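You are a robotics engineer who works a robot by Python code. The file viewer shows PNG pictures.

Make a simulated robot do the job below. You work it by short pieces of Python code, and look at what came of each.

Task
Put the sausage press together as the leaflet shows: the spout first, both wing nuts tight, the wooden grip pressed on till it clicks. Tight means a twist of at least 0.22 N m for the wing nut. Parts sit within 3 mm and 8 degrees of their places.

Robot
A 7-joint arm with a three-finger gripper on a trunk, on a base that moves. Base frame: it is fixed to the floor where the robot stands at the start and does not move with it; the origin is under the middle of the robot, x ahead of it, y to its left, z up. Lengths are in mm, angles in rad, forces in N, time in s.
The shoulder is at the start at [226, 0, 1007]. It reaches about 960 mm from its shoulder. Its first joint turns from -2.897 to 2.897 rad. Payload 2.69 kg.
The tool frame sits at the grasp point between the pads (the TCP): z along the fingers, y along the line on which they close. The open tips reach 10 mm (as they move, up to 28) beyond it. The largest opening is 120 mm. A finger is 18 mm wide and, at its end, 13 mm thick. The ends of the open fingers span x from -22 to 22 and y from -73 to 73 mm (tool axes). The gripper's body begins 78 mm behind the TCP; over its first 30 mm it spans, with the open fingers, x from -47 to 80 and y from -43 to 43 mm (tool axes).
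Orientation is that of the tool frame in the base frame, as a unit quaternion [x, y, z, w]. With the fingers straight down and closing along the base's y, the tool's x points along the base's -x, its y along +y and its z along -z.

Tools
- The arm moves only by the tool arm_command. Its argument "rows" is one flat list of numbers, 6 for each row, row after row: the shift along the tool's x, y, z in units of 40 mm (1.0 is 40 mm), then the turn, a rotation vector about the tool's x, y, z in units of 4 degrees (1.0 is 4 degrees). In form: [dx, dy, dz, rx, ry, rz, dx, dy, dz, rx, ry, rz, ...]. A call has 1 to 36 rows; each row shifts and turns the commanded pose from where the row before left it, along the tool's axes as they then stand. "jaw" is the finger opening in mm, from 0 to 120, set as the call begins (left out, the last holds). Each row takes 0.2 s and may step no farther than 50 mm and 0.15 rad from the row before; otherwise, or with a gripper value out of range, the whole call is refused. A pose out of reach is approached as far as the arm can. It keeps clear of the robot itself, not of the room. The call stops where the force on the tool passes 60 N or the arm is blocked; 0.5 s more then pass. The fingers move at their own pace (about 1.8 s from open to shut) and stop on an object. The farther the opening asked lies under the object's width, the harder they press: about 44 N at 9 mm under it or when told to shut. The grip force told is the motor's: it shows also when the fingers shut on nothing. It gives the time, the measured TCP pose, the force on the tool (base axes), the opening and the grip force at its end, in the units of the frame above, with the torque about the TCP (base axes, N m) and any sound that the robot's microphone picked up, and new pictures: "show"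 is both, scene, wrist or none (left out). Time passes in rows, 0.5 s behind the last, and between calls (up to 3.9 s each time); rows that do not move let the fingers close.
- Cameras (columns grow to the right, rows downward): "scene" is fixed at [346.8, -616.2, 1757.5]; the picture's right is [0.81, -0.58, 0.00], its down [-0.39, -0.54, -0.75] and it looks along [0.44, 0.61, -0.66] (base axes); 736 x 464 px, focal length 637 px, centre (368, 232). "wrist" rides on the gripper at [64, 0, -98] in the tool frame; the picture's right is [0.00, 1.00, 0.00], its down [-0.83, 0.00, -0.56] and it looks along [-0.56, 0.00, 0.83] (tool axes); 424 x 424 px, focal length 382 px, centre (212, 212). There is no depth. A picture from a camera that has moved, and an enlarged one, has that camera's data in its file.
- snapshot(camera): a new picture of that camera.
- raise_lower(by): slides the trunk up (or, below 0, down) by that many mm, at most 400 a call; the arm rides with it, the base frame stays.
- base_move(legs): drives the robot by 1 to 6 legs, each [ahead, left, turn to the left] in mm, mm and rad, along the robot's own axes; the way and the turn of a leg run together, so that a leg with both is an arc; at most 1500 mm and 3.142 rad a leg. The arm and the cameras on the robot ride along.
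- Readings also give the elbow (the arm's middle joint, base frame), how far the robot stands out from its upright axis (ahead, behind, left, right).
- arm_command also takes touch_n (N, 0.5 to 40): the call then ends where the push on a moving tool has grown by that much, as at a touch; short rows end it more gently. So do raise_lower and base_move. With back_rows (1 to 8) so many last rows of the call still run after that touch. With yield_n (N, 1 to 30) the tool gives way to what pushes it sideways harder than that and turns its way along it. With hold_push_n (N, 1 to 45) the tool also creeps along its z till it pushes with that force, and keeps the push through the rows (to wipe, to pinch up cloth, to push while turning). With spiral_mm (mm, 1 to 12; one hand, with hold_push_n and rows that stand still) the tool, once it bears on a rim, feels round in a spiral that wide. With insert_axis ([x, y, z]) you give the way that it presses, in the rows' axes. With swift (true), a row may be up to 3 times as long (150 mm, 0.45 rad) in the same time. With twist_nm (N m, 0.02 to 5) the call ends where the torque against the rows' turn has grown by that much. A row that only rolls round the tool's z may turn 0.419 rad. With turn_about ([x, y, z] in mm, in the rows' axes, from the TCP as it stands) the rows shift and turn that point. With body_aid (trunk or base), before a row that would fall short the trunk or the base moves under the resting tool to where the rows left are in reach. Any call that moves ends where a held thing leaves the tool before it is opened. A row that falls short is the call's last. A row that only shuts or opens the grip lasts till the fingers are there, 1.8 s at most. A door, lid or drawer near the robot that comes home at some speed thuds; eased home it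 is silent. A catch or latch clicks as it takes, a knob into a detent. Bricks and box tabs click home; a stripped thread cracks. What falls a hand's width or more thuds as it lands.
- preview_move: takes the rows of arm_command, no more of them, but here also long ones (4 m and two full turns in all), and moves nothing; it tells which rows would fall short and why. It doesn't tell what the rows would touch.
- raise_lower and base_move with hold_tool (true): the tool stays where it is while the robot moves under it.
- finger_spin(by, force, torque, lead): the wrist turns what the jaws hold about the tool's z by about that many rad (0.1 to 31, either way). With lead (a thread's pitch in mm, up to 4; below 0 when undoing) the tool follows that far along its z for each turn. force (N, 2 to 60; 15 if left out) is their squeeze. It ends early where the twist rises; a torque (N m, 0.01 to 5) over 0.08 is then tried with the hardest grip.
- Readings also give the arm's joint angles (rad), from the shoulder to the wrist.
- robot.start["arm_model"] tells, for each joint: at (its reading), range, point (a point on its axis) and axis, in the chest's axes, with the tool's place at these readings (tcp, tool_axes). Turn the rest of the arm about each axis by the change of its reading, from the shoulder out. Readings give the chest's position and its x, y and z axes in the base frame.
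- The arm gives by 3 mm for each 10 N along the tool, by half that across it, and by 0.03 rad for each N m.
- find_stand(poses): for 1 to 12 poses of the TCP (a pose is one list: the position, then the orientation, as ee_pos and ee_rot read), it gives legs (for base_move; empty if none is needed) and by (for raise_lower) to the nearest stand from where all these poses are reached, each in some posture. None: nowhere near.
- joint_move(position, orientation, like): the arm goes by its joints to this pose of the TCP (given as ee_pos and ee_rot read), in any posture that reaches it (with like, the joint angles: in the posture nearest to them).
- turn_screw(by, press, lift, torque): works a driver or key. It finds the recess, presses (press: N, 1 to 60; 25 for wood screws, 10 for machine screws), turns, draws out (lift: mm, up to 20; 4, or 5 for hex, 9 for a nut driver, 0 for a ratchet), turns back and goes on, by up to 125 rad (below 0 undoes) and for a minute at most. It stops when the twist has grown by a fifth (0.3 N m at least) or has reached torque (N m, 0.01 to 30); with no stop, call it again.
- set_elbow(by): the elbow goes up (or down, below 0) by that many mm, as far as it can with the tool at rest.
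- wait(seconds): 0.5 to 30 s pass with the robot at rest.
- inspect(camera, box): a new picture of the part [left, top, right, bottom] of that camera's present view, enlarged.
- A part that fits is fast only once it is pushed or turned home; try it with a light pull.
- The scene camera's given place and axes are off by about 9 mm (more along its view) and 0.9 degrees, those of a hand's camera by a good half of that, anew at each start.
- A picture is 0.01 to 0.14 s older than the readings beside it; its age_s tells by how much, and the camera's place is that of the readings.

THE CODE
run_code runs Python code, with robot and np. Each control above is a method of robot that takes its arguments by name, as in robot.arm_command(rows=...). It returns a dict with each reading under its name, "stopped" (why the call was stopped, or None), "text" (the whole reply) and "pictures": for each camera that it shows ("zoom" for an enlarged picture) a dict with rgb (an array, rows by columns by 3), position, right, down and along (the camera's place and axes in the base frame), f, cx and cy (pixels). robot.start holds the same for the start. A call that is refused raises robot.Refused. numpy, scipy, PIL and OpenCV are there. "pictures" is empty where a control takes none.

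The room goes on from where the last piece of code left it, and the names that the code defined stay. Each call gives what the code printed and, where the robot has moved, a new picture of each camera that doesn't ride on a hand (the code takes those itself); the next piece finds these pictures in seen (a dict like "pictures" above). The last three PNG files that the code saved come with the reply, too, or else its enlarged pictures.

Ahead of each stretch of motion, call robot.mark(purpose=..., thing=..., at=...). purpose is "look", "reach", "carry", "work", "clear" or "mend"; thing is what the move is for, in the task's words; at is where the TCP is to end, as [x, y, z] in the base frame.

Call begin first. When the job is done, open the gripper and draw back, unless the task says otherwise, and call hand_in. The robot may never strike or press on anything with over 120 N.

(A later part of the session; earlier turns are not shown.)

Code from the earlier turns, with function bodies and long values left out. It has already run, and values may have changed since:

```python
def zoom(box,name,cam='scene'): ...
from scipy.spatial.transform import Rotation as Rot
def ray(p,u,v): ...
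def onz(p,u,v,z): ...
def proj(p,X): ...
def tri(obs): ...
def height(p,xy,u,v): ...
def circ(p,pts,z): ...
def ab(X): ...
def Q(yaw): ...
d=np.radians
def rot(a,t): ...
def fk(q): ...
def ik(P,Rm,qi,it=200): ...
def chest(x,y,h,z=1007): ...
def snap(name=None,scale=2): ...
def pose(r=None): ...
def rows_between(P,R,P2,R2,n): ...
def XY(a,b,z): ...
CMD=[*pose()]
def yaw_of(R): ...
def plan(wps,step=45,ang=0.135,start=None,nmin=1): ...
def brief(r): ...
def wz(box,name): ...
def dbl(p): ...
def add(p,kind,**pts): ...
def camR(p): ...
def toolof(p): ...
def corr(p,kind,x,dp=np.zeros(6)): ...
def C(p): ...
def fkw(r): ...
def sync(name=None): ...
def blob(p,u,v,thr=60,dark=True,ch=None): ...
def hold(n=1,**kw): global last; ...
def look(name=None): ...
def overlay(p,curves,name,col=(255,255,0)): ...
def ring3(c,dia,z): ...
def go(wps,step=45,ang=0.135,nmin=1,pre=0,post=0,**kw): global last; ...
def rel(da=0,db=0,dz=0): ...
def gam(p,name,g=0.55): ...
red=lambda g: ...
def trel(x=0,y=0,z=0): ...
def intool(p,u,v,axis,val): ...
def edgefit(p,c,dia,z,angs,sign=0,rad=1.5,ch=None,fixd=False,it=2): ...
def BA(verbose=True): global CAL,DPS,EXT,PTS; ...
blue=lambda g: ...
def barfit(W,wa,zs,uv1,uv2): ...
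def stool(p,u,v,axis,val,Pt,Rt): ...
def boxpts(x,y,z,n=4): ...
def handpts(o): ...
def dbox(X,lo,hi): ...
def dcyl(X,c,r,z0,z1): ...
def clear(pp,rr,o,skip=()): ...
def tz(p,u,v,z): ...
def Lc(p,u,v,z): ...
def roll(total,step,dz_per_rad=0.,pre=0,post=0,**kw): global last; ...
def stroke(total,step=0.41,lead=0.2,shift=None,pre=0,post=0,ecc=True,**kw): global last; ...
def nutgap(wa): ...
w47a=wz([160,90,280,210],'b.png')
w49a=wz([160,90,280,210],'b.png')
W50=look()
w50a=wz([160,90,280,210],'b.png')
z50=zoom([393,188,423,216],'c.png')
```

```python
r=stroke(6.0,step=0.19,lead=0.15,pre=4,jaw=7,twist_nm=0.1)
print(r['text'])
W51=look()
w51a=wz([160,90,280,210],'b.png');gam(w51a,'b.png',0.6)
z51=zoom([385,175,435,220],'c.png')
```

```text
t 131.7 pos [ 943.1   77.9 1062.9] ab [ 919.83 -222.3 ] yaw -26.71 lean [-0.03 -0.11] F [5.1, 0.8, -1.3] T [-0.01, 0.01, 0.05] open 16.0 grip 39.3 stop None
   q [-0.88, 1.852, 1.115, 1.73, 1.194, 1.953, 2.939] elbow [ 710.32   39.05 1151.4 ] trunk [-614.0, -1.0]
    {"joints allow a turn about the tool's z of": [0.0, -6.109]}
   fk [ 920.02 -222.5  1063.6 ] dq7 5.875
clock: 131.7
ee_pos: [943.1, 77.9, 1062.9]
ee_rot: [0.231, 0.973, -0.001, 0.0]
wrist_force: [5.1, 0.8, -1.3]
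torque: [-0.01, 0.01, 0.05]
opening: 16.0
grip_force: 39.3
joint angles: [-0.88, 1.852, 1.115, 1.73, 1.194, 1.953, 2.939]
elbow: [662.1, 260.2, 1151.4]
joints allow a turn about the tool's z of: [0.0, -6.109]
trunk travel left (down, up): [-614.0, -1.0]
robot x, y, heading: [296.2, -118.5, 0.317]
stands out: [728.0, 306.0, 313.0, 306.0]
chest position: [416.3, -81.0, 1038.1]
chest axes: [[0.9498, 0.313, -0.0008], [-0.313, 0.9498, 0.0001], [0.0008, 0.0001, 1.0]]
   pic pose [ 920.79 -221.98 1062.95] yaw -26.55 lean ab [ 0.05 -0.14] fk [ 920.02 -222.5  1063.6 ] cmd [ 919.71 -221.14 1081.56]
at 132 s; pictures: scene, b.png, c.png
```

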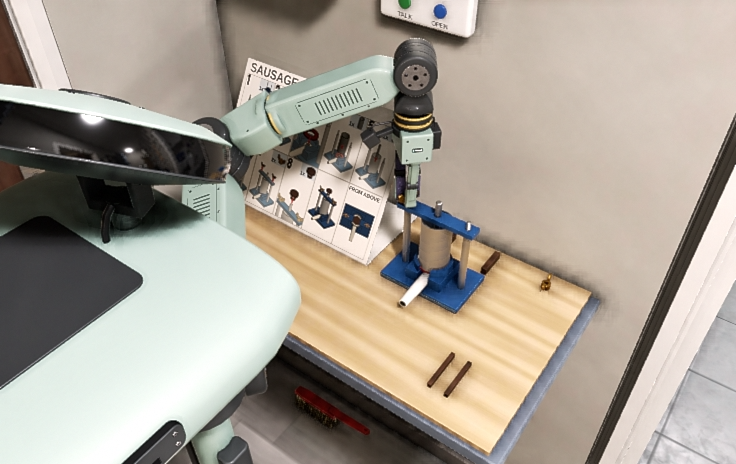

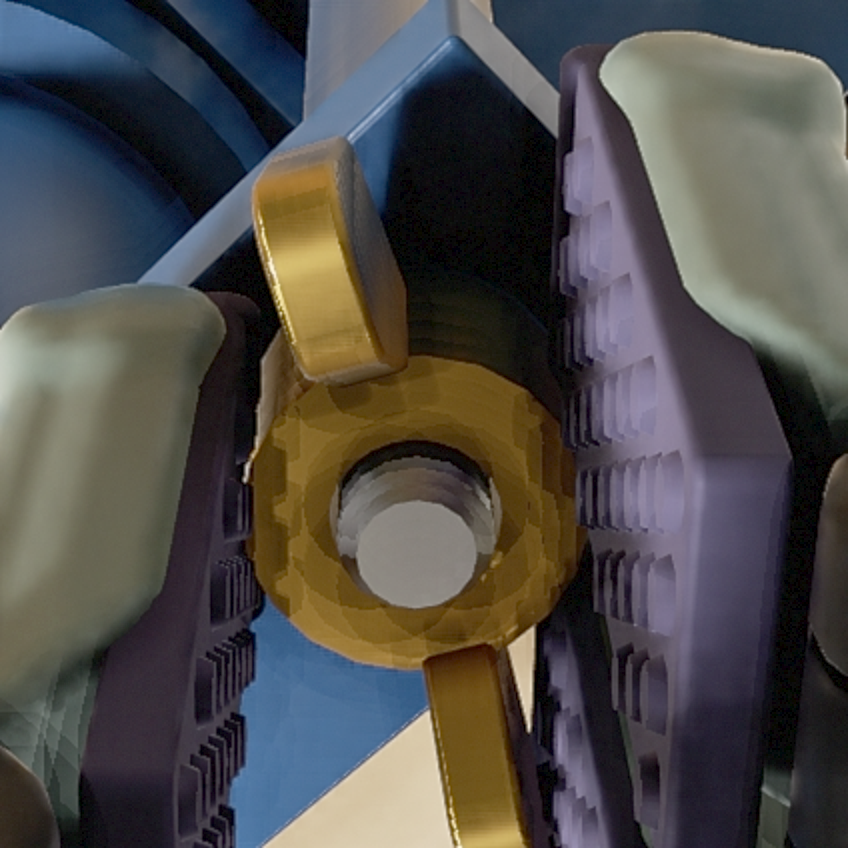

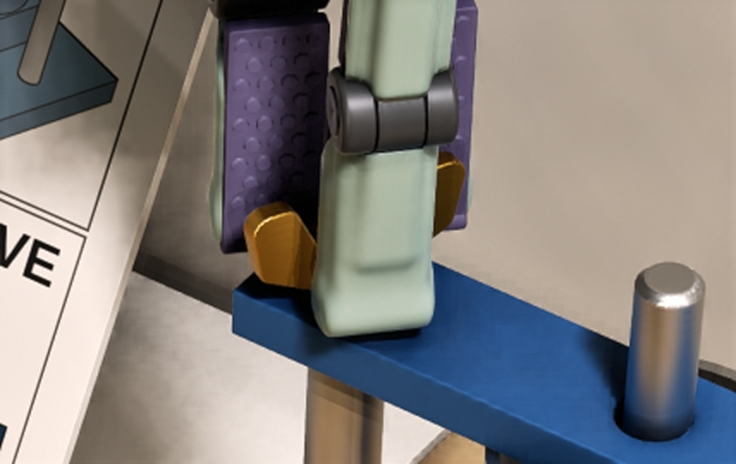

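```python
r=stroke(-(np.pi+0.15),lead=0.3,shift=XY(0.6,-0.1,0),pre=2,jaw=51)
r=stroke(np.pi+0.15,step=0.11,lead=0.1,pre=4,jaw=6,twist_nm=0.2)
print(r['text'])
W52=look()
w52a=wz([160,90,280,210],'b.png');gam(w52a,'b.png',0.6)
z52=zoom([385,175,435,220],'c.png')
```

```text
t 135.6 pos [ 944.8   79.4 1068.2] ab [ 921.92 -221.41] yaw 162.05 lean [ 0.11 -0.02] F [0.5, -0.6, 0.3] T [-0.01, 0.04, 0.0] open 50.8 grip 0.0 stop None
   q [-0.948, 2.014, 1.232, 1.719, 1.07, 1.803, -0.278] elbow [ 681.62   35.38 1204.6 ] trunk [-615.0, -1.0]
    {"joints allow a turn about the tool's z of": [3.316, -2.793]}
   fk [ 920.97 -221.9  1068.38] dq7 -3.217
t 141.0 pos [ 944.5   79.5 1067.9] ab [ 921.66 -221.22] yaw 100.71 lean [ 0.41 -0.04] F [0.5, 0.4, 0.2] T [0.03, -0.03, -0.15] open 16.0 grip 35.6 stop stopped in row 15: the torque grew by the amount asked; the commanded pose is now the measured one
   q [-0.906, 1.911, 1.152, 1.721, 1.152, 1.899, 0.744] elbow [ 698.03   35.95 1170.6 ] trunk [-614.0, -1.0]
    {"joints allow a turn about the tool's z of": [2.269, -3.84], 'stopped in row 15': 'the torque grew by the amount asked; the commanded pose is now the measured one'}
   fk [ 921.11 -221.82 1067.91] dq7 1.022
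clock: 141.0
ee_pos: [944.5, 79.5, 1067.9]
ee_rot: [0.77, -0.638, 0.003, -0.002]
wrist_force: [0.5, 0.4, 0.2]
torque: [0.03, -0.03, -0.15]
opening: 16.0
grip_force: 35.6
joint angles: [-0.906, 1.911, 1.152, 1.721, 1.152, 1.899, 0.744]
elbow: [651.4, 253.4, 1170.6]
joints allow a turn about the tool's z of: [2.269, -3.84]
trunk travel left (down, up): [-614.0, -1.0]
robot x, y, heading: [296.2, -118.5, 0.317]
stands out: [727.0, 306.0, 310.0, 306.0]
chest position: [415.7, -81.1, 1037.5]
chest axes: [[0.9498, 0.313, 0.0], [-0.313, 0.9498, 0.0], [0.0, 0.0, 1.0]]
stopped in row 15: the torque grew by the amount asked; the commanded pose is now the measured one
   pic pose [ 921.47 -220.9  1068.66] yaw 100.95 lean ab [ 0.36 -0.17] fk [ 921.11 -221.82 1067.91] cmd [ 919.71 -221.14 1081.56]
at 141 s; pictures: scene, b.png, c.png
```

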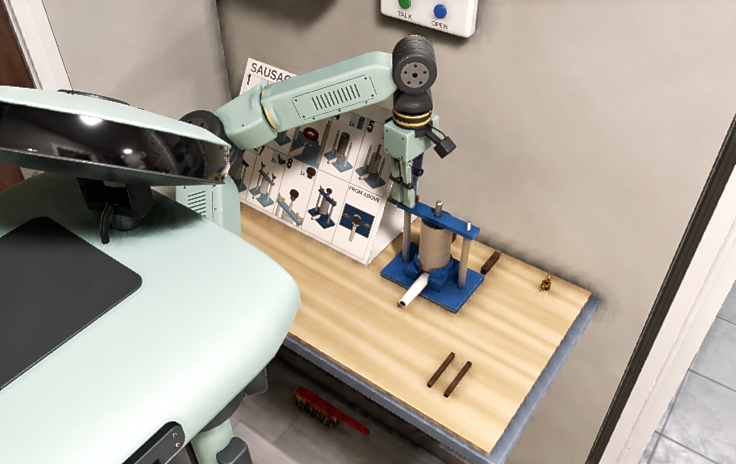

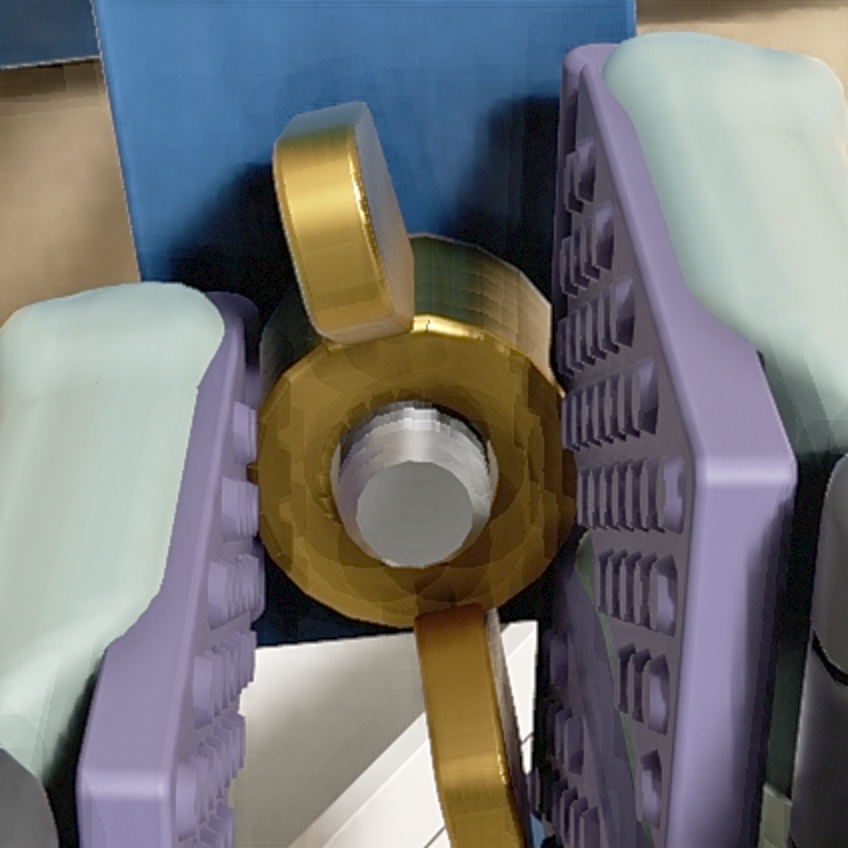

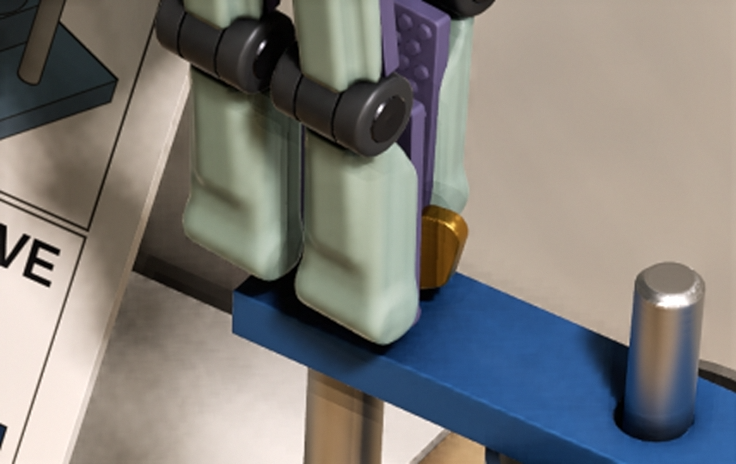

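```python
r=stroke(0.08,step=0.04,lead=0,post=1,twist_nm=0.65)
```

```text
t 142.1 pos [ 944.5   79.4 1067.9] ab [ 921.63 -221.31] yaw 96.65 lean [0.32 0.02] F [-1.7, -0.1, 1.0] T [0.0, -0.04, 0.17] open 16.0 grip 36.0 stop None
   q [-0.902, 1.902, 1.145, 1.723, 1.159, 1.909, 0.808] elbow [ 703.34   36.09 1167.5 ] trunk [-614.0, -1.0]
    {"joints allow a turn about the tool's z of": [2.094, -3.84]}
   fk [ 920.61 -221.87 1067.58] dq7 0.064
at 142 s; pictures: scene
```

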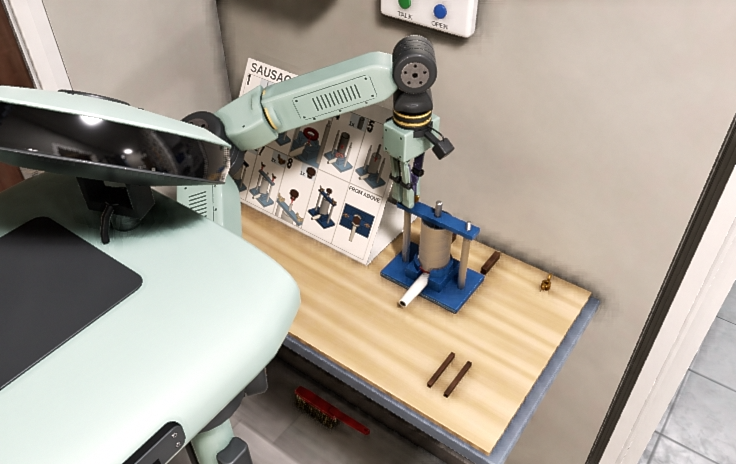

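```python
W53=look();w53a=wz([160,90,280,210],'a.png');gam(w53a,'a.png',0.6)
r=stroke(0.12,step=0.04,lead=0,post=1,twist_nm=0.35)
W54=look();w54a=wz([160,90,280,210],'b.png');gam(w54a,'b.png',0.6)
```

```text
pic pose [ 920.55 -220.09 1068.25] yaw 96.98 lean ab [ 0.31 -0.11] fk [ 920.61 -221.87 1067.58] cmd [ 919.71 -221.14 1081.56]
t 143.4 pos [ 944.5   79.3 1067.9] ab [ 921.6  -221.41] yaw 89.67 lean [ 0.4  -0.24] F [-2.5, -1.5, -3.0] T [0.02, 0.04, 0.35] open 16.0 grip 35.2 stop None
   q [-0.918, 1.936, 1.168, 1.719, 1.131, 1.878, 0.944] elbow [ 695.4    37.56 1177.1 ] trunk [-614.0, -1.0]
    {"joints allow a turn about the tool's z of": [2.094, -4.014]}
   fk [ 920.75 -220.62 1067.  ] dq7 0.136
   pic pose [ 921.72 -221.76 1068.34] yaw 90.09 lean ab [ 0.33 -0.36] fk [ 920.75 -220.62 1067.  ] cmd [ 919.71 -221.14 1081.56]
at 143 s; pictures: scene, a.png, b.png
```

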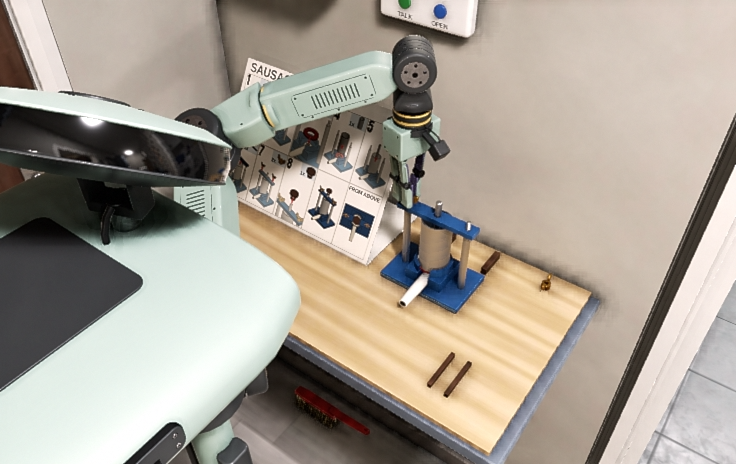

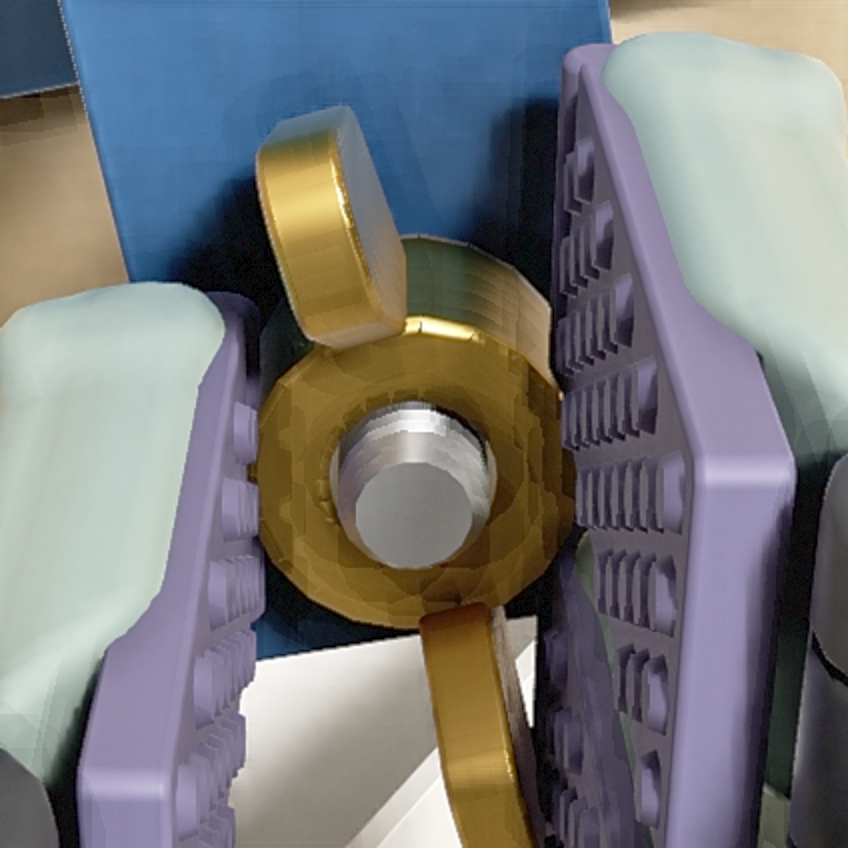

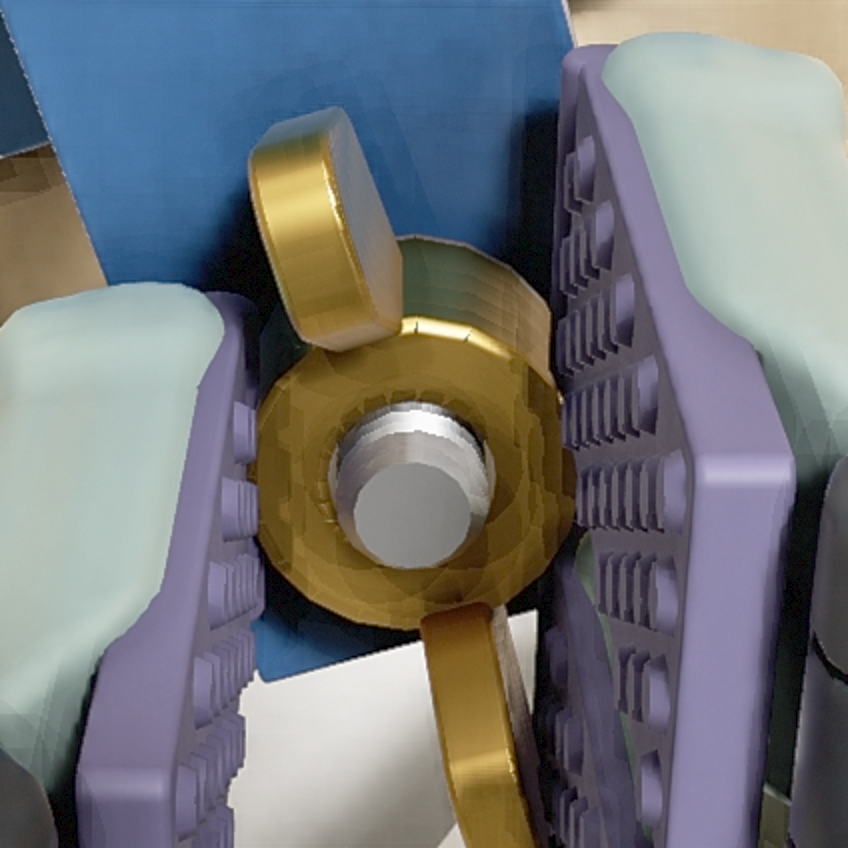

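```python
tq=[]
for i in range(2):
    last=robot.wait(seconds=0.5);tq.append(last['torque'][2])
print(tq,last['mean force'])
def QT(yaw,tilt): return Q(d(yaw))*Rot.from_euler('y',-d(tilt))
print(QT(20.4,12).apply([0,0,1]))
Pm=(pose()[0]+fkw(last)[0]+toolof(W54)[0])/3
CMD[:]=[Pm,Q(d(89.9))]
wps=[(XY(921,-222,1100),Q(d(89))),(XY(925,-275,1115),Q(d(75))),(XY(945,-380,1105),QT(48,5)),(XY(995,-455,1030),QT(27,11)),(XY(1019,-471.3,950),QT(20.4,12))]
rows,pp,rr=plan(wps,step=38);print(len(rows)//6,clear(pp[1:],rr[1:],50),robot.preview_move(rows=rows)['text'])
print(clear([XY(1023.4,-471.3,907.1)],[QT(20.4,12)],30))
```

```text
[0.22, 0.2] [-1.7, -0.45, -3.14]
[ 0.19  0.07 -0.98]
12 {'bar': 28, 'rod': 22, 'pL': 30, 'pR': 22, 'cyl': 52, 'plate': 70, 'wall': 19, 'leaf': 71} every row is in reach
{'bar': 72, 'rod': 139, 'pL': 199, 'pR': 85, 'cyl': 114, 'plate': 75, 'wall': 14, 'leaf': 257}
at 144 s; pictures: scene
```

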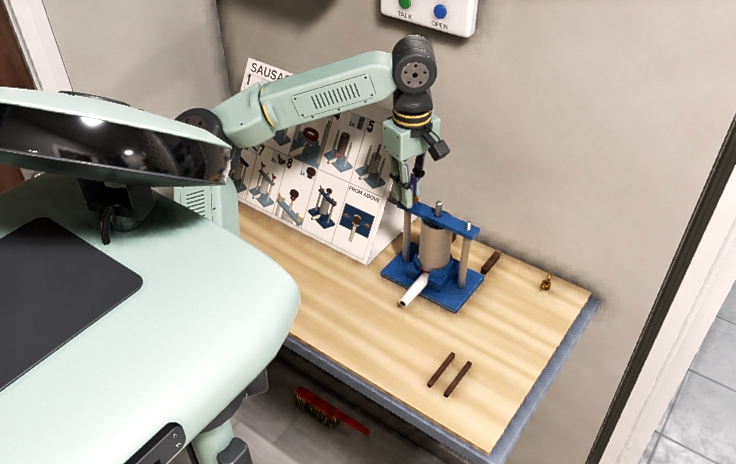

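```python
r=stroke(0.12,step=0.04,lead=0,post=2,twist_nm=0.4)
W55=look();w55a=wz([160,90,280,210],'b.png');gam(w55a,'b.png',0.6)
tq=[]
for i in range(2):
    last=robot.wait(seconds=0.5);tq.append(last['torque'][2])
print(tq,last['mean force'],yaw_of(pose()[1]))
```

```text
t 146.3 pos [ 944.4   79.3 1068. ] ab [ 921.51 -221.37] yaw 83.51 lean [ 0.54 -0.44] F [-1.1, -0.5, -1.2] T [-0.12, 0.01, 0.41] open 16.2 grip 36.3 stop None
   q [-0.911, 1.918, 1.155, 1.721, 1.141, 1.89, 1.049] elbow [ 697.14   38.35 1172.1 ] trunk [-614.0, -1.0]
    {'mean force': [-0.7, -0.77, -0.53], "joints allow a turn about the tool's z of": [1.92, -4.189]}
   fk [ 920.28 -221.79 1066.51] dq7 0.101
   pic pose [ 921.11 -221.11 1068.65] yaw 83.66 lean ab [ 0.4  -0.43] fk [ 920.28 -221.79 1066.51] cmd [ 921.37 -221.23 1067.78]
[0.3, 0.32] [-0.52, -0.68, -0.33] 83.35141625090057
at 147 s; pictures: scene, b.png
```

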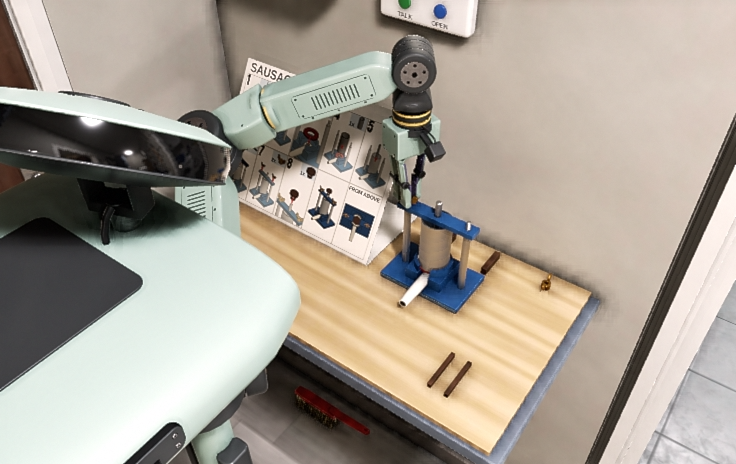

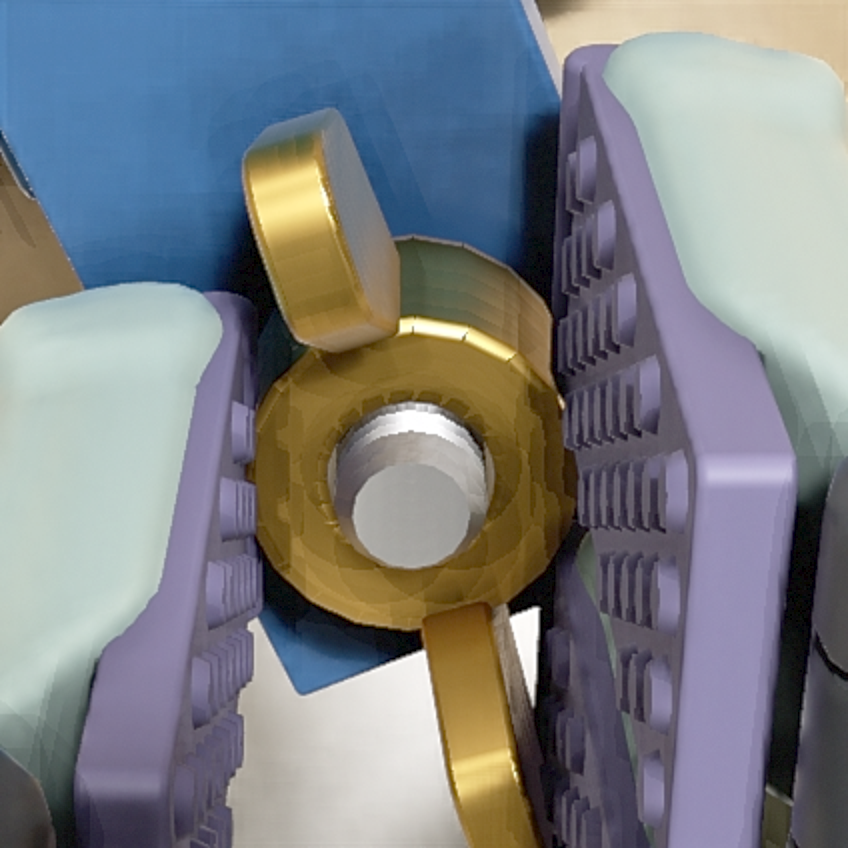

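```python
CMD[:]=[Pm,Q(d(83.0))]
robot.mark(purpose='clear',thing='wing nut',at=[float(x) for x in XY(921,-222,1100)])
r=hold(1,jaw=30)
wps=[(XY(921,-222,1100),Q(d(83))),(XY(925,-275,1115),Q(d(72))),(XY(945,-380,1105),QT(48,5)),(XY(995,-455,1030),QT(27,11)),(XY(1018,-471.3,955),QT(20.4,12))]
robot.mark(purpose='reach',thing='second wing nut',at=[float(x) for x in XY(1023.4,-471.3,907)])
r=go(wps,step=36)
W56=look('a.png')
z56=zoom([390,120,610,320],'c.png')
```

```text
t 148.8 pos [ 944.6   79.3 1067.8] ab [ 921.7  -221.44] yaw 82.46 lean [ 0.15 -0.17] F [0.7, 0.4, 0.0] T [-0.01, 0.02, 0.04] open 30.2 grip 0.2 stop None
   q [-0.908, 1.918, 1.157, 1.716, 1.143, 1.897, 1.065] elbow [ 701.7    35.58 1172.  ] trunk [-614.0, -1.0]
    {'mean force': [-0.22, -0.07, -0.36], "joints allow a turn about the tool's z of": [1.92, -4.189]}
t 151.7 pos [1114.2 -129.9  954.7] ab [1017.   -473.32] yaw 20.06 lean [11.45  3.99] F [-1.1, -0.4, -0.6] T [-0.02, -0.01, -0.01] open 30.2 grip 0.0 stop None
   q [-0.262, 1.806, 1.445, 1.457, 1.552, 1.649, 1.908] elbow [ 814.87 -148.59 1123.2 ] trunk [-614.0, -1.0]
    {"joints allow a turn about the tool's z of": [1.047, -4.887]}
   cmd [1018.  -471.3  955. ] fk [1016.97 -472.3   954.5 ]
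   pic pose [1016.63 -472.19  957.51] yaw 20.20 lean ab [12.22  0.25] fk [1016.97 -472.3   954.5 ] cmd [1018.  -471.3  955. ]
at 152 s; pictures: scene, a.png, c.png
```

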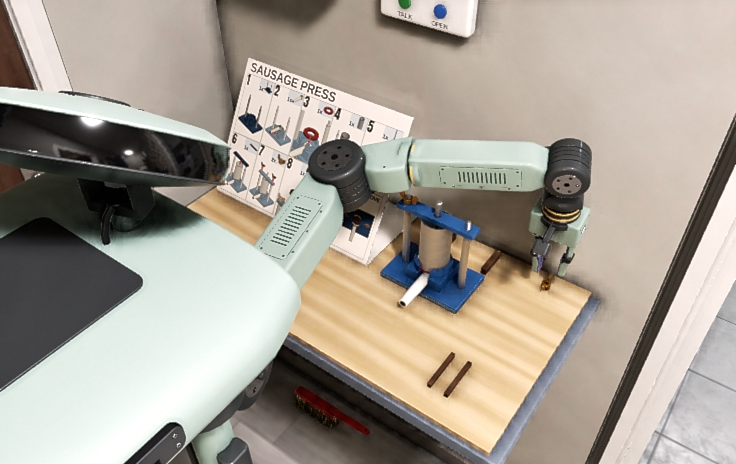

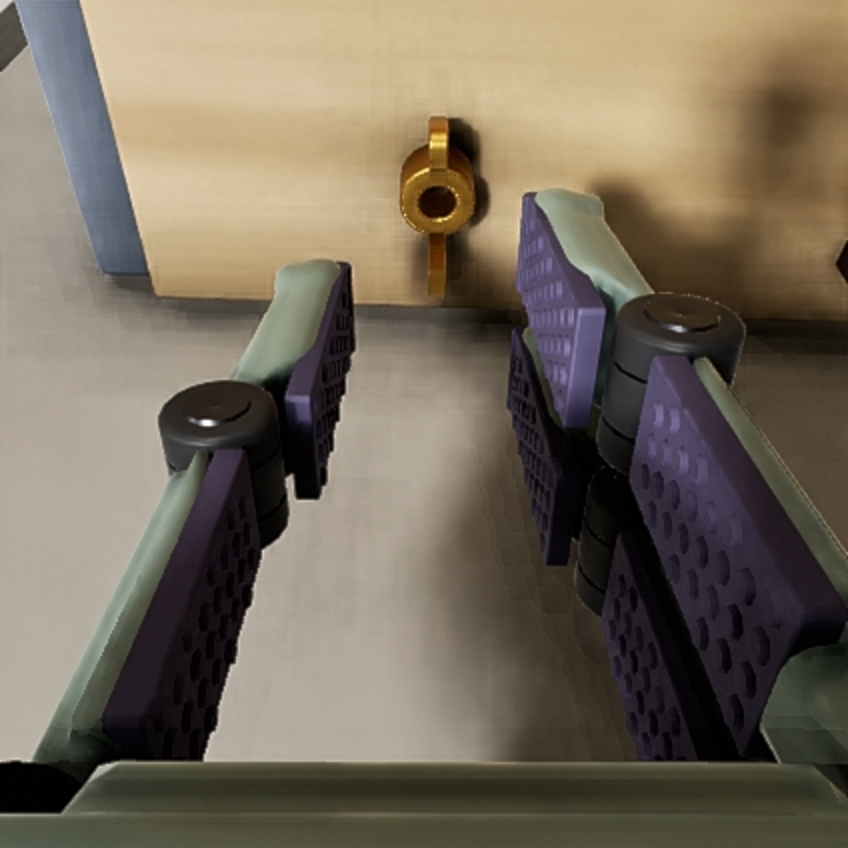

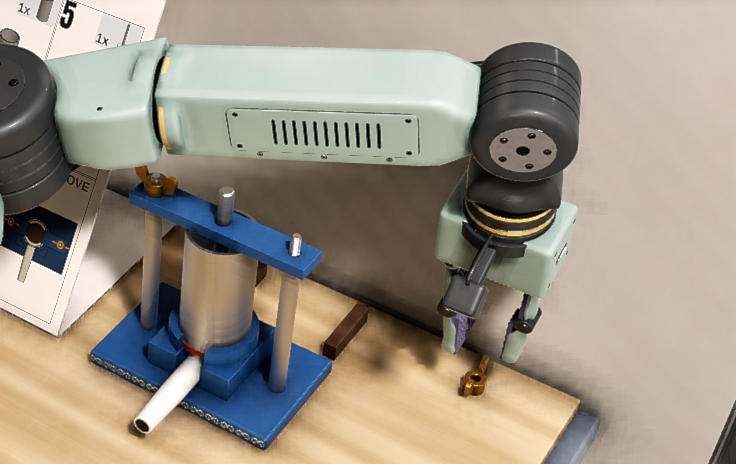

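```python
w56a=wz([165,50,275,160],'a.png');gam(w56a,'a.png',0.7)
Pt,Rt=toolof(W56)
for z in (880,881.5,883):
    h=onz(C(W56),437,203,z)
    e1=edgefit(w56a,h,17,z,np.arange(0,360,6),rad=1.0);e2=edgefit(w56a,h,8.6,z,np.arange(0,360,6),rad=0.8,sign=1);print(e1,e2)
A=onz(C(W56),439,135,890);Bq=onz(C(W56),436,288,890);print(np.degrees(np.arctan2(*(Bq-A)[1::-1])))
Cc=np.array(last['chest position']);Ac=np.array(last['chest axes']).T
q=np.array(last['joint angles'])
def forearm(q):
    p,R,pts,axs=fk(q);W=Cc+pts@Ac.T
    out={}
    for n,X in dict(rod=XY(921,-283.5,1060),pR=XY(920,-345.5,1047),nut=XY(921,-221.5,1053)).items():
        v=W[5]-W[4];t=np.clip((X-W[4])@v/(v@v),-0.5,1);out[n]=round(float(np.linalg.norm(W[4]+t*v-X)))
    return ab(W[3]),ab(W[4]),ab(W[5]),out
print(forearm(q))
q2,ok=ik(Ac.T@(XY(1023.4,-471.3,907)-Cc),Ac.T@QT(20.4,12).as_matrix(),q);print(ok,q2,forearm(q2))
```

```text
(array([1029.45, -470.75,  880.  ]), np.float64(18.1750510742009), 0.059501288276242015) (array([1029.48, -470.78,  880.  ]), np.float64(8.952870571412918), 0.03154107008114959)
(array([1028.59, -470.81,  881.5 ]), np.float64(17.99947532298461), 0.0540232898377333) (array([1028.61, -470.83,  881.5 ]), np.float64(8.871396118612571), 0.03420968333316354)
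(array([1027.72, -470.85,  883.  ]), np.float64(17.839847674905123), 0.05707576510036638) (array([1027.74, -470.88,  883.  ]), np.float64(8.789808050769219), 0.030110537161446516)
19.93635430283889
(array([ 815.18, -150.74, 1123.7 ]), array([ 885.59, -245.33, 1148.33]), array([ 967.02, -473.32, 1184.54]), {'rod': 97, 'pR': 116, 'nut': 102})
True [-0.27  1.75  1.5   1.48  1.6   1.59  1.89] (array([ 819.87, -148.11, 1100.38]), array([ 891.52, -243.67, 1116.11]), array([ 974.47, -472.99, 1137.27]), {'rod': 62, 'pR': 78, 'nut': 71})
at 152 s; pictures: a.png
```

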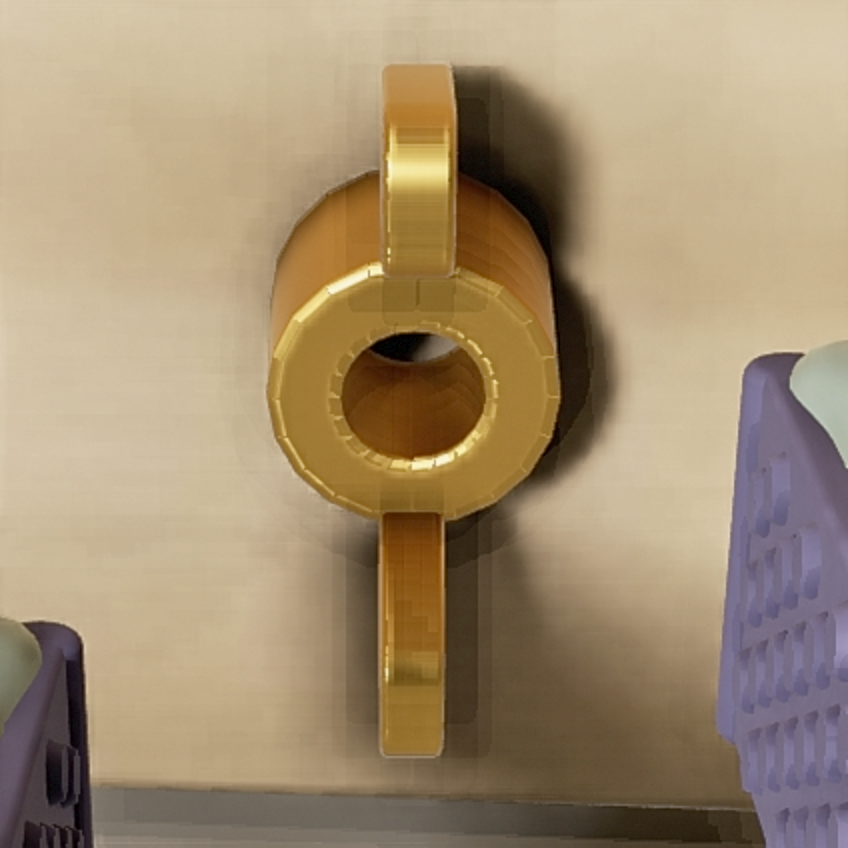

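```python
r=robot.set_elbow(by=55);last=r;brief(r)
q=np.array(last['joint angles']);Cc=np.array(last['chest position']);print(forearm(q))
q2,ok=ik(Ac.T@(XY(1023,-471.3,907)-Cc),Ac.T@QT(20,12).as_matrix(),q);print(ok,q2,forearm(q2))
```

```text
t 152.7 pos [1114.6 -129.9  955.1] ab [1017.38 -473.45] yaw 20.06 lean [11.56  4.01] F [-0.1, -0.1, -0.3] T [-0.03, 0.0, 0.01] open 30.2 grip 0.1 stop None
   q [-0.267, 1.969, 1.632, 1.459, 1.368, 1.478, 1.923] elbow [ 799.49 -156.25 1174.4 ] trunk [-614.0, -1.0]
(array([ 799.04, -154.45, 1176.39]), array([ 873.22, -248.56, 1188.7 ]), array([ 966.83, -474.72, 1185.64]), {'rod': 132, 'pR': 140, 'nut': 146})
True [-0.27  1.91  1.69  1.48  1.42  1.42  1.91] (array([ 807.05, -152.29, 1154.31]), array([ 881.66, -246.83, 1156.97]), array([ 974.06, -472.65, 1137.27]), {'rod': 95, 'pR': 101, 'nut': 114})
at 153 s; pictures: scene
```

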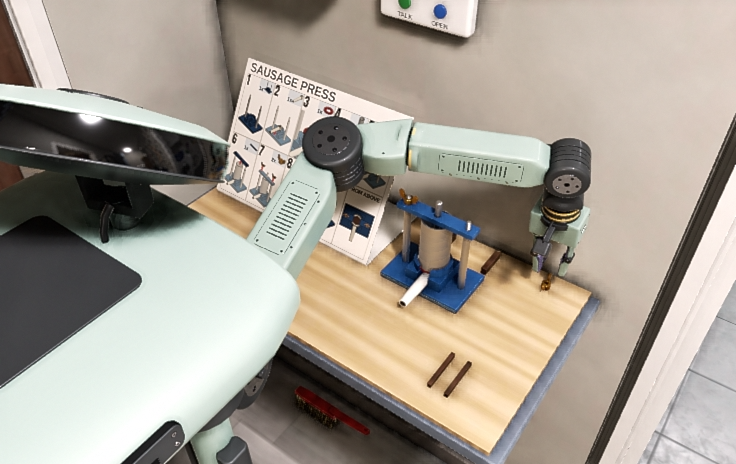

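```python
CMD[:]=[XY(1017.5,-472.3,955),QT(20.4,12)]
r=go([(XY(1022,-471.2,925),QT(20,12)),(XY(1022.7,-471.2,907),QT(20,12))],step=5,touch_n=4)
W57=look('a.png')
w57a=wz([160,90,280,210],'b.png');gam(w57a,'b.png',0.6)
z57=zoom([520,255,575,305],'c.png')
Pt,Rt=toolof(W57)
for z in (881.5,883,884.5):
    h=onz(C(W57),436,315,z)
```

```text
t 155.0 pos [1119.5 -126.4  907.8] ab [1023.13 -471.67] yaw 19.48 lean [11.48  3.82] F [-0.1, -0.1, 0.0] T [0.02, 0.02, 0.01] open 30.2 grip 0.0 stop None
   q [-0.276, 1.871, 1.635, 1.491, 1.468, 1.457, 1.904] elbow [ 811.17 -148.32 1141.6 ] trunk [-614.0, -1.0]
    {"joints allow a turn about the tool's z of": [1.047, -4.887]}
   cmd [1022.7 -471.2  907. ] fk [1022.21 -471.64  908.55]
   pic pose [1023.17 -470.54  908.2 ] yaw 19.95 lean ab [12.22  0.06] fk [1022.21 -471.64  908.55] cmd [1022.7 -471.2  907. ]
at 155 s; pictures: scene, a.png, b.png, c.png
```

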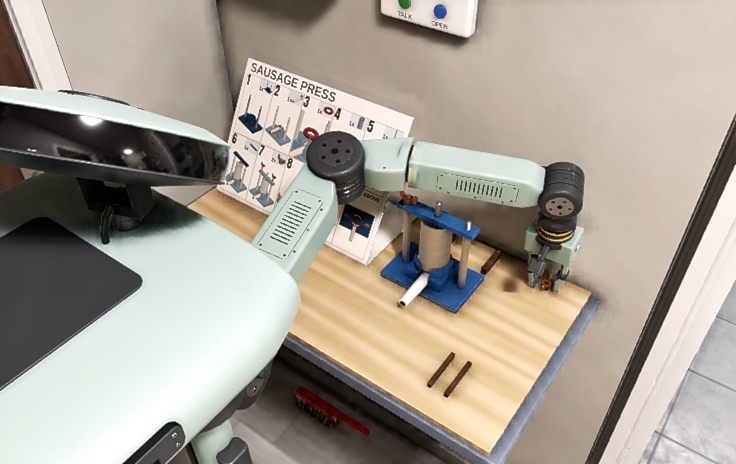

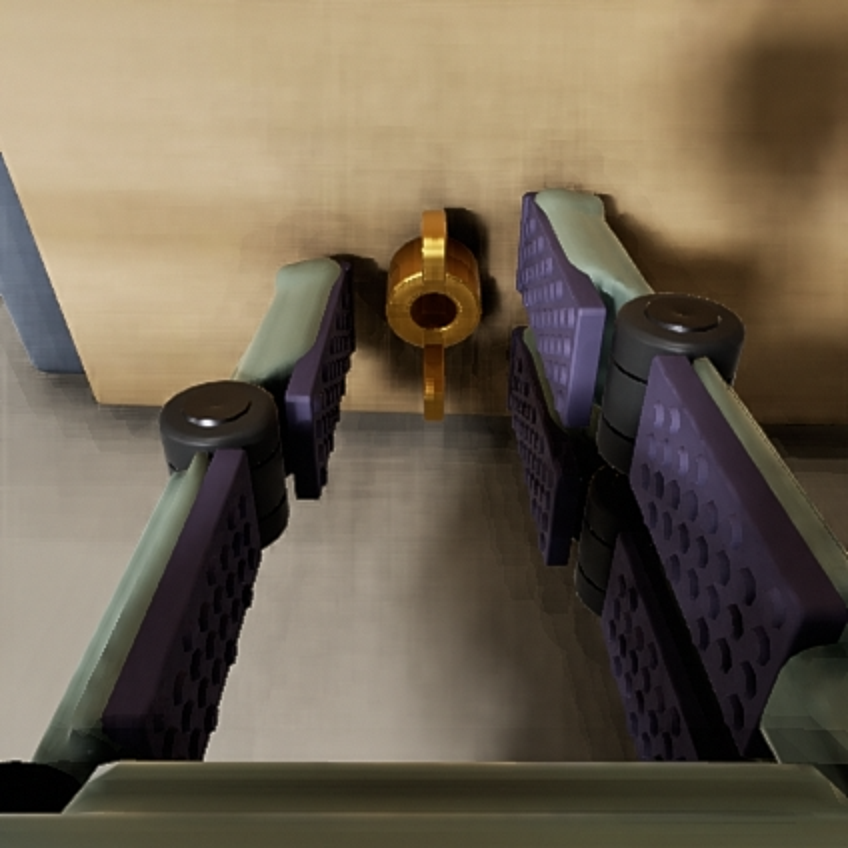

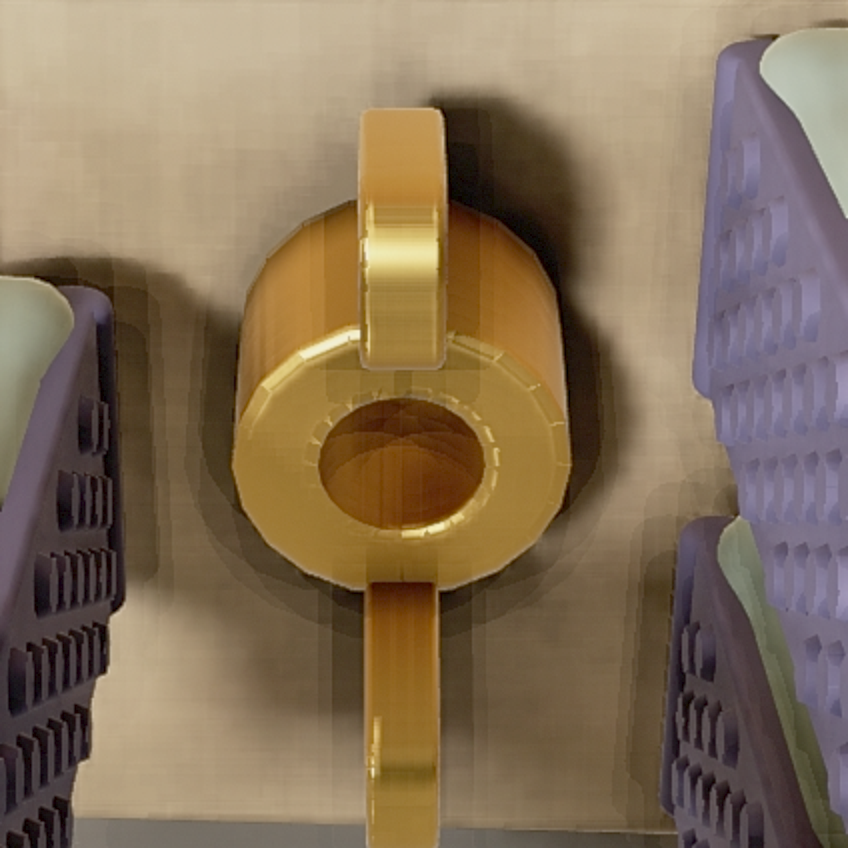

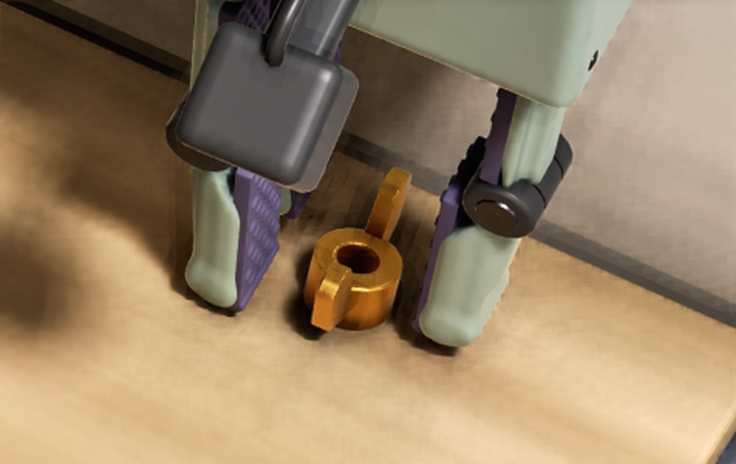

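```python
for z in (882,883.5,885):
    h=onz(C(w57a),402,463,z)
    e1=edgefit(w57a,h,17.5,z,np.arange(0,360,6),rad=1.0);e2=edgefit(w57a,h,8.8,z,np.arange(0,360,6),rad=0.8,sign=1);print(e1,e2,Rt.T@(XY(*e2[0])-Pt))
```

```text
(array([1028.78, -470.54,  882.  ]), np.float64(17.826924540677105), 0.054874638349843075) (array([1028.82, -470.55,  882.  ]), np.float64(8.761650796260227), 0.019144356277029484) [ 0.07 -0.04 26.8 ]
(array([1027.62, -470.59,  883.5 ]), np.float64(17.59573951791799), 0.04711544269321699) (array([1027.65, -470.6 ,  883.5 ]), np.float64(8.645676025550397), 0.013878820443000706) [ 0.89 -0.06 25.08]
(array([1026.45, -470.63,  885.  ]), np.float64(17.37196445291563), 0.05560998371090875) (array([1026.49, -470.64,  885.  ]), np.float64(8.529875449551065), 0.01758584959186127) [ 1.71 -0.08 23.37]
at 155 s; pictures: none, as the robot has not moved
```

```python
rows,pp,rr=plan([(rel(0,-0.2,-7),None)],step=1.0)
up=CMD[1].inv().apply([0,0,0.6])/40
r=robot.arm_command(rows=rows+[float(up[0]),float(up[1]),float(up[2]),0,0,0],touch_n=3,back_rows=1);last=r;brief(r);print(ab(fkw(r)[0]))
r=hold(1,jaw=9)
W58=look('a.png')
w58a=wz([160,90,280,210],'b.png');gam(w58a,'b.png',0.6)
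z58=zoom([520,255,575,305],'c.png')
```

```text
t 157.5 pos [1119.6 -127.6  904.7] ab [1022.84 -472.84] yaw 19.59 lean [11.68  3.98] F [-0.1, -0.8, -0.3] T [0.03, -0.02, -0.01] open 30.2 grip 0.0 stop None
   q [-0.272, 1.868, 1.639, 1.489, 1.47, 1.454, 1.902] elbow [ 811.78 -150.94 1140.8 ] trunk [-614.0, -1.0]
    {"joints allow a turn about the tool's z of": [1.047, -4.887], 'a touch in row 8; it went on from row 9': ''}
[1022.32 -473.05  906.06]
t 158.7 pos [1119.6 -127.6  904.8] ab [1022.84 -472.84] yaw 19.59 lean [11.68  3.98] F [0.0, 0.2, -0.6] T [0.02, 0.01, 0.02] open 16.8 grip 26.3 stop None
   q [-0.272, 1.868, 1.639, 1.489, 1.47, 1.454, 1.902] elbow [ 811.78 -150.94 1140.8 ] trunk [-614.0, -1.0]
    {'mean force': [0.17, -0.11, 0.05], "joints allow a turn about the tool's z of": [1.047, -4.887]}
   pic pose [1022.79 -470.93  906.46] yaw 19.88 lean ab [12.19  0.11] fk [1022.32 -473.05  906.06] cmd [1022.7 -471.2  907. ]
at 159 s; pictures: scene, a.png, b.png, c.png
```

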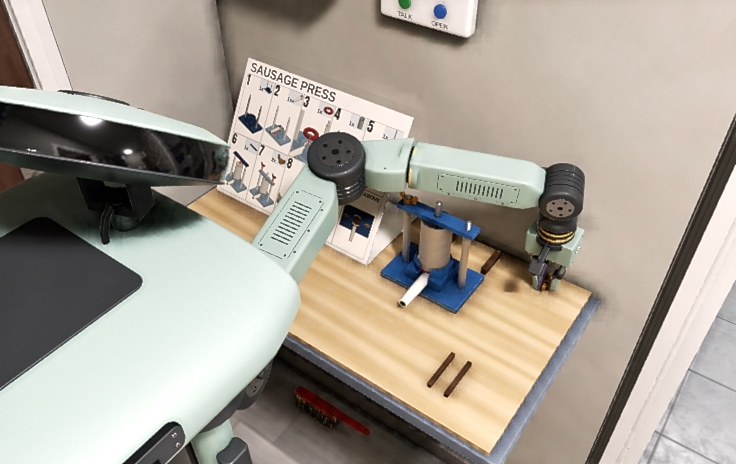

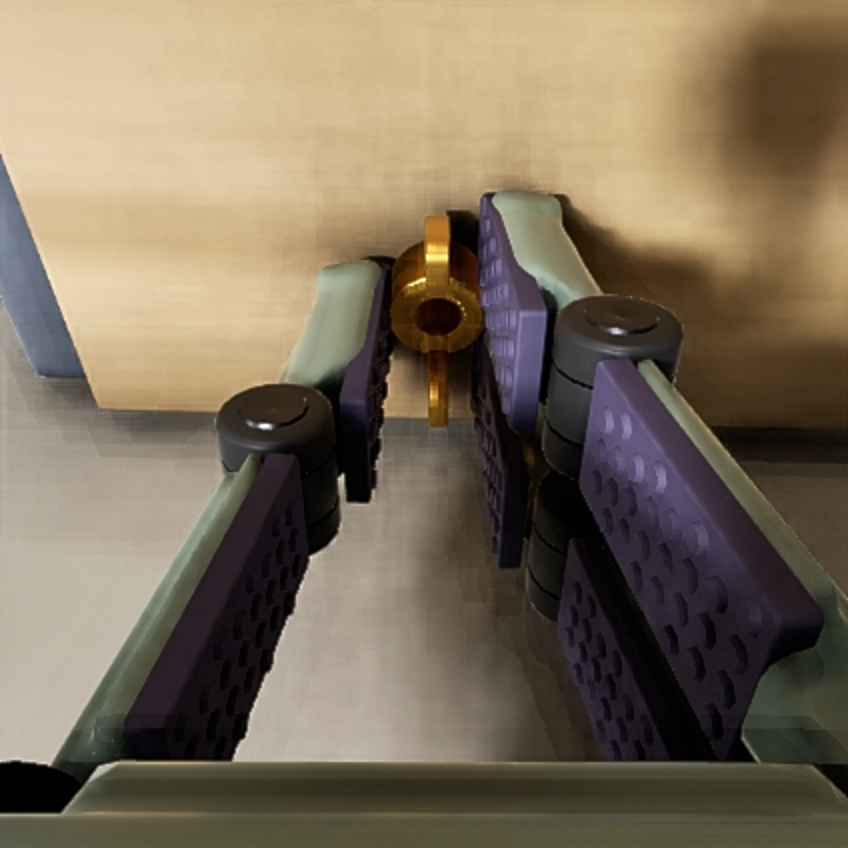

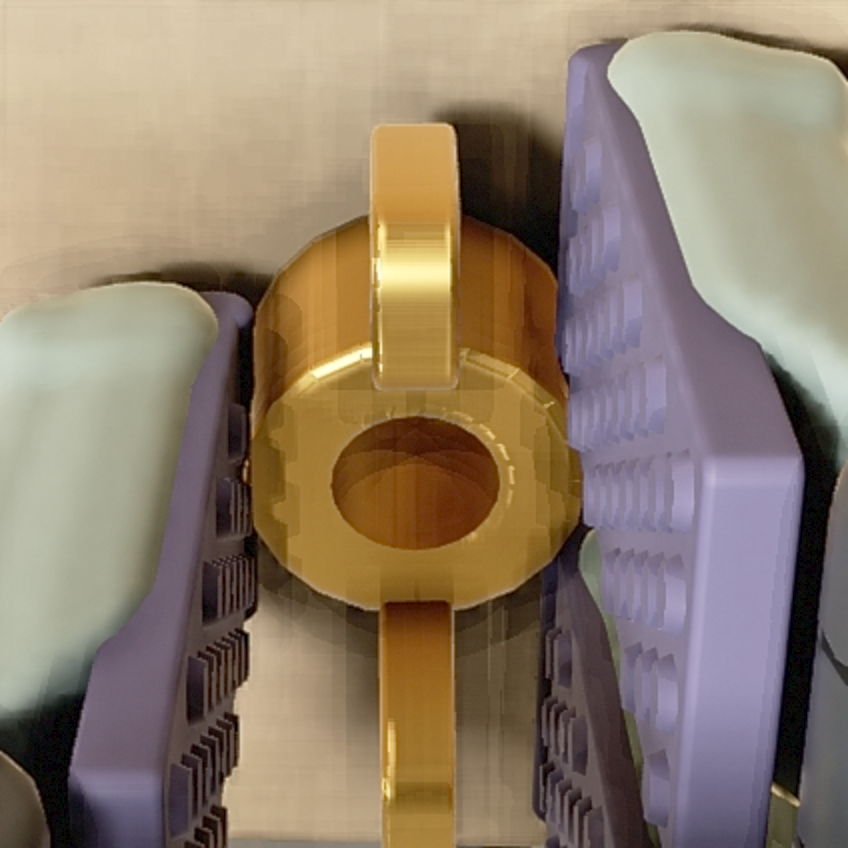

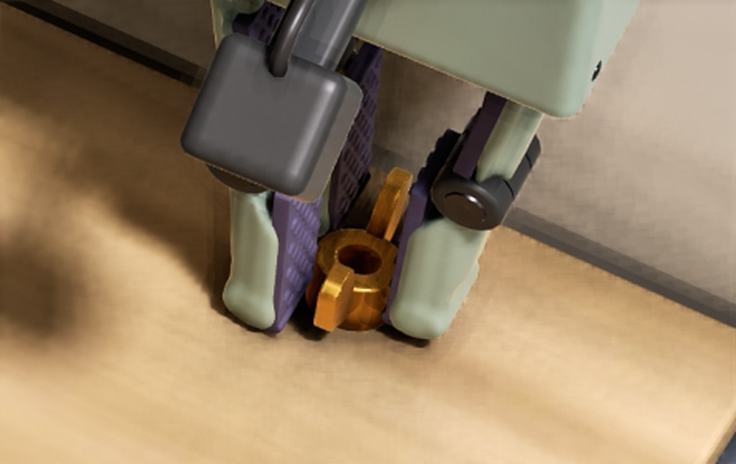

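```python
CMD[:]=[XY(1022.6,-472,905.6),QT(20,12)]
wps=[(XY(1016,-471,950),QT(20,12)),(XY(975,-445,1040),QT(20,12)),(XY(932,-385,1098),QT(20,12)),(XY(914.8,-346.2,1091),QT(20,12))]
rows,pp,rr=plan(wps,step=32);print(len(rows)//6,clear(pp[1:],rr[1:],17),robot.preview_move(rows=rows)['text'])
robot.mark(purpose='carry',thing='second wing nut',at=[float(x) for x in XY(914.8,-346.2,1071)])
r=go(wps,step=32,post=1)
W59=look('a.png')
w59a=wz([160,90,280,210],'b.png');gam(w59a,'b.png',0.6)
z59=zoom([445,190,495,240],'c.png')
```

```text
9 {'bar': 27, 'rod': 29, 'pL': 91, 'pR': 13, 'cyl': 36, 'plate': 82, 'wall': 19, 'leaf': 164} every row is in reach
t 161.2 pos [ 975.6  -41.9 1092.3] ab [ 913.05 -346.24] yaw 19.58 lean [11.46  3.94] F [0.2, 0.2, -1.1] T [-0.01, 0.04, -0.02] open 16.8 grip 26.0 stop None
   q [-0.705, 2.044, 1.155, 1.785, 1.21, 1.759, 1.908] elbow [ 728.9  -26.4 1211. ] trunk [-614.0, -1.0]
    {"joints allow a turn about the tool's z of": [1.047, -4.887]}
   cmd [ 914.8 -346.2 1091. ] fk [ 914.04 -346.47 1091.63]
   pic pose [ 913.28 -345.43 1093.19] yaw 19.95 lean ab [12.21  0.09] fk [ 914.04 -346.47 1091.63] cmd [ 914.8 -346.2 1091. ]
at 161 s; pictures: scene, a.png, b.png, c.png
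```

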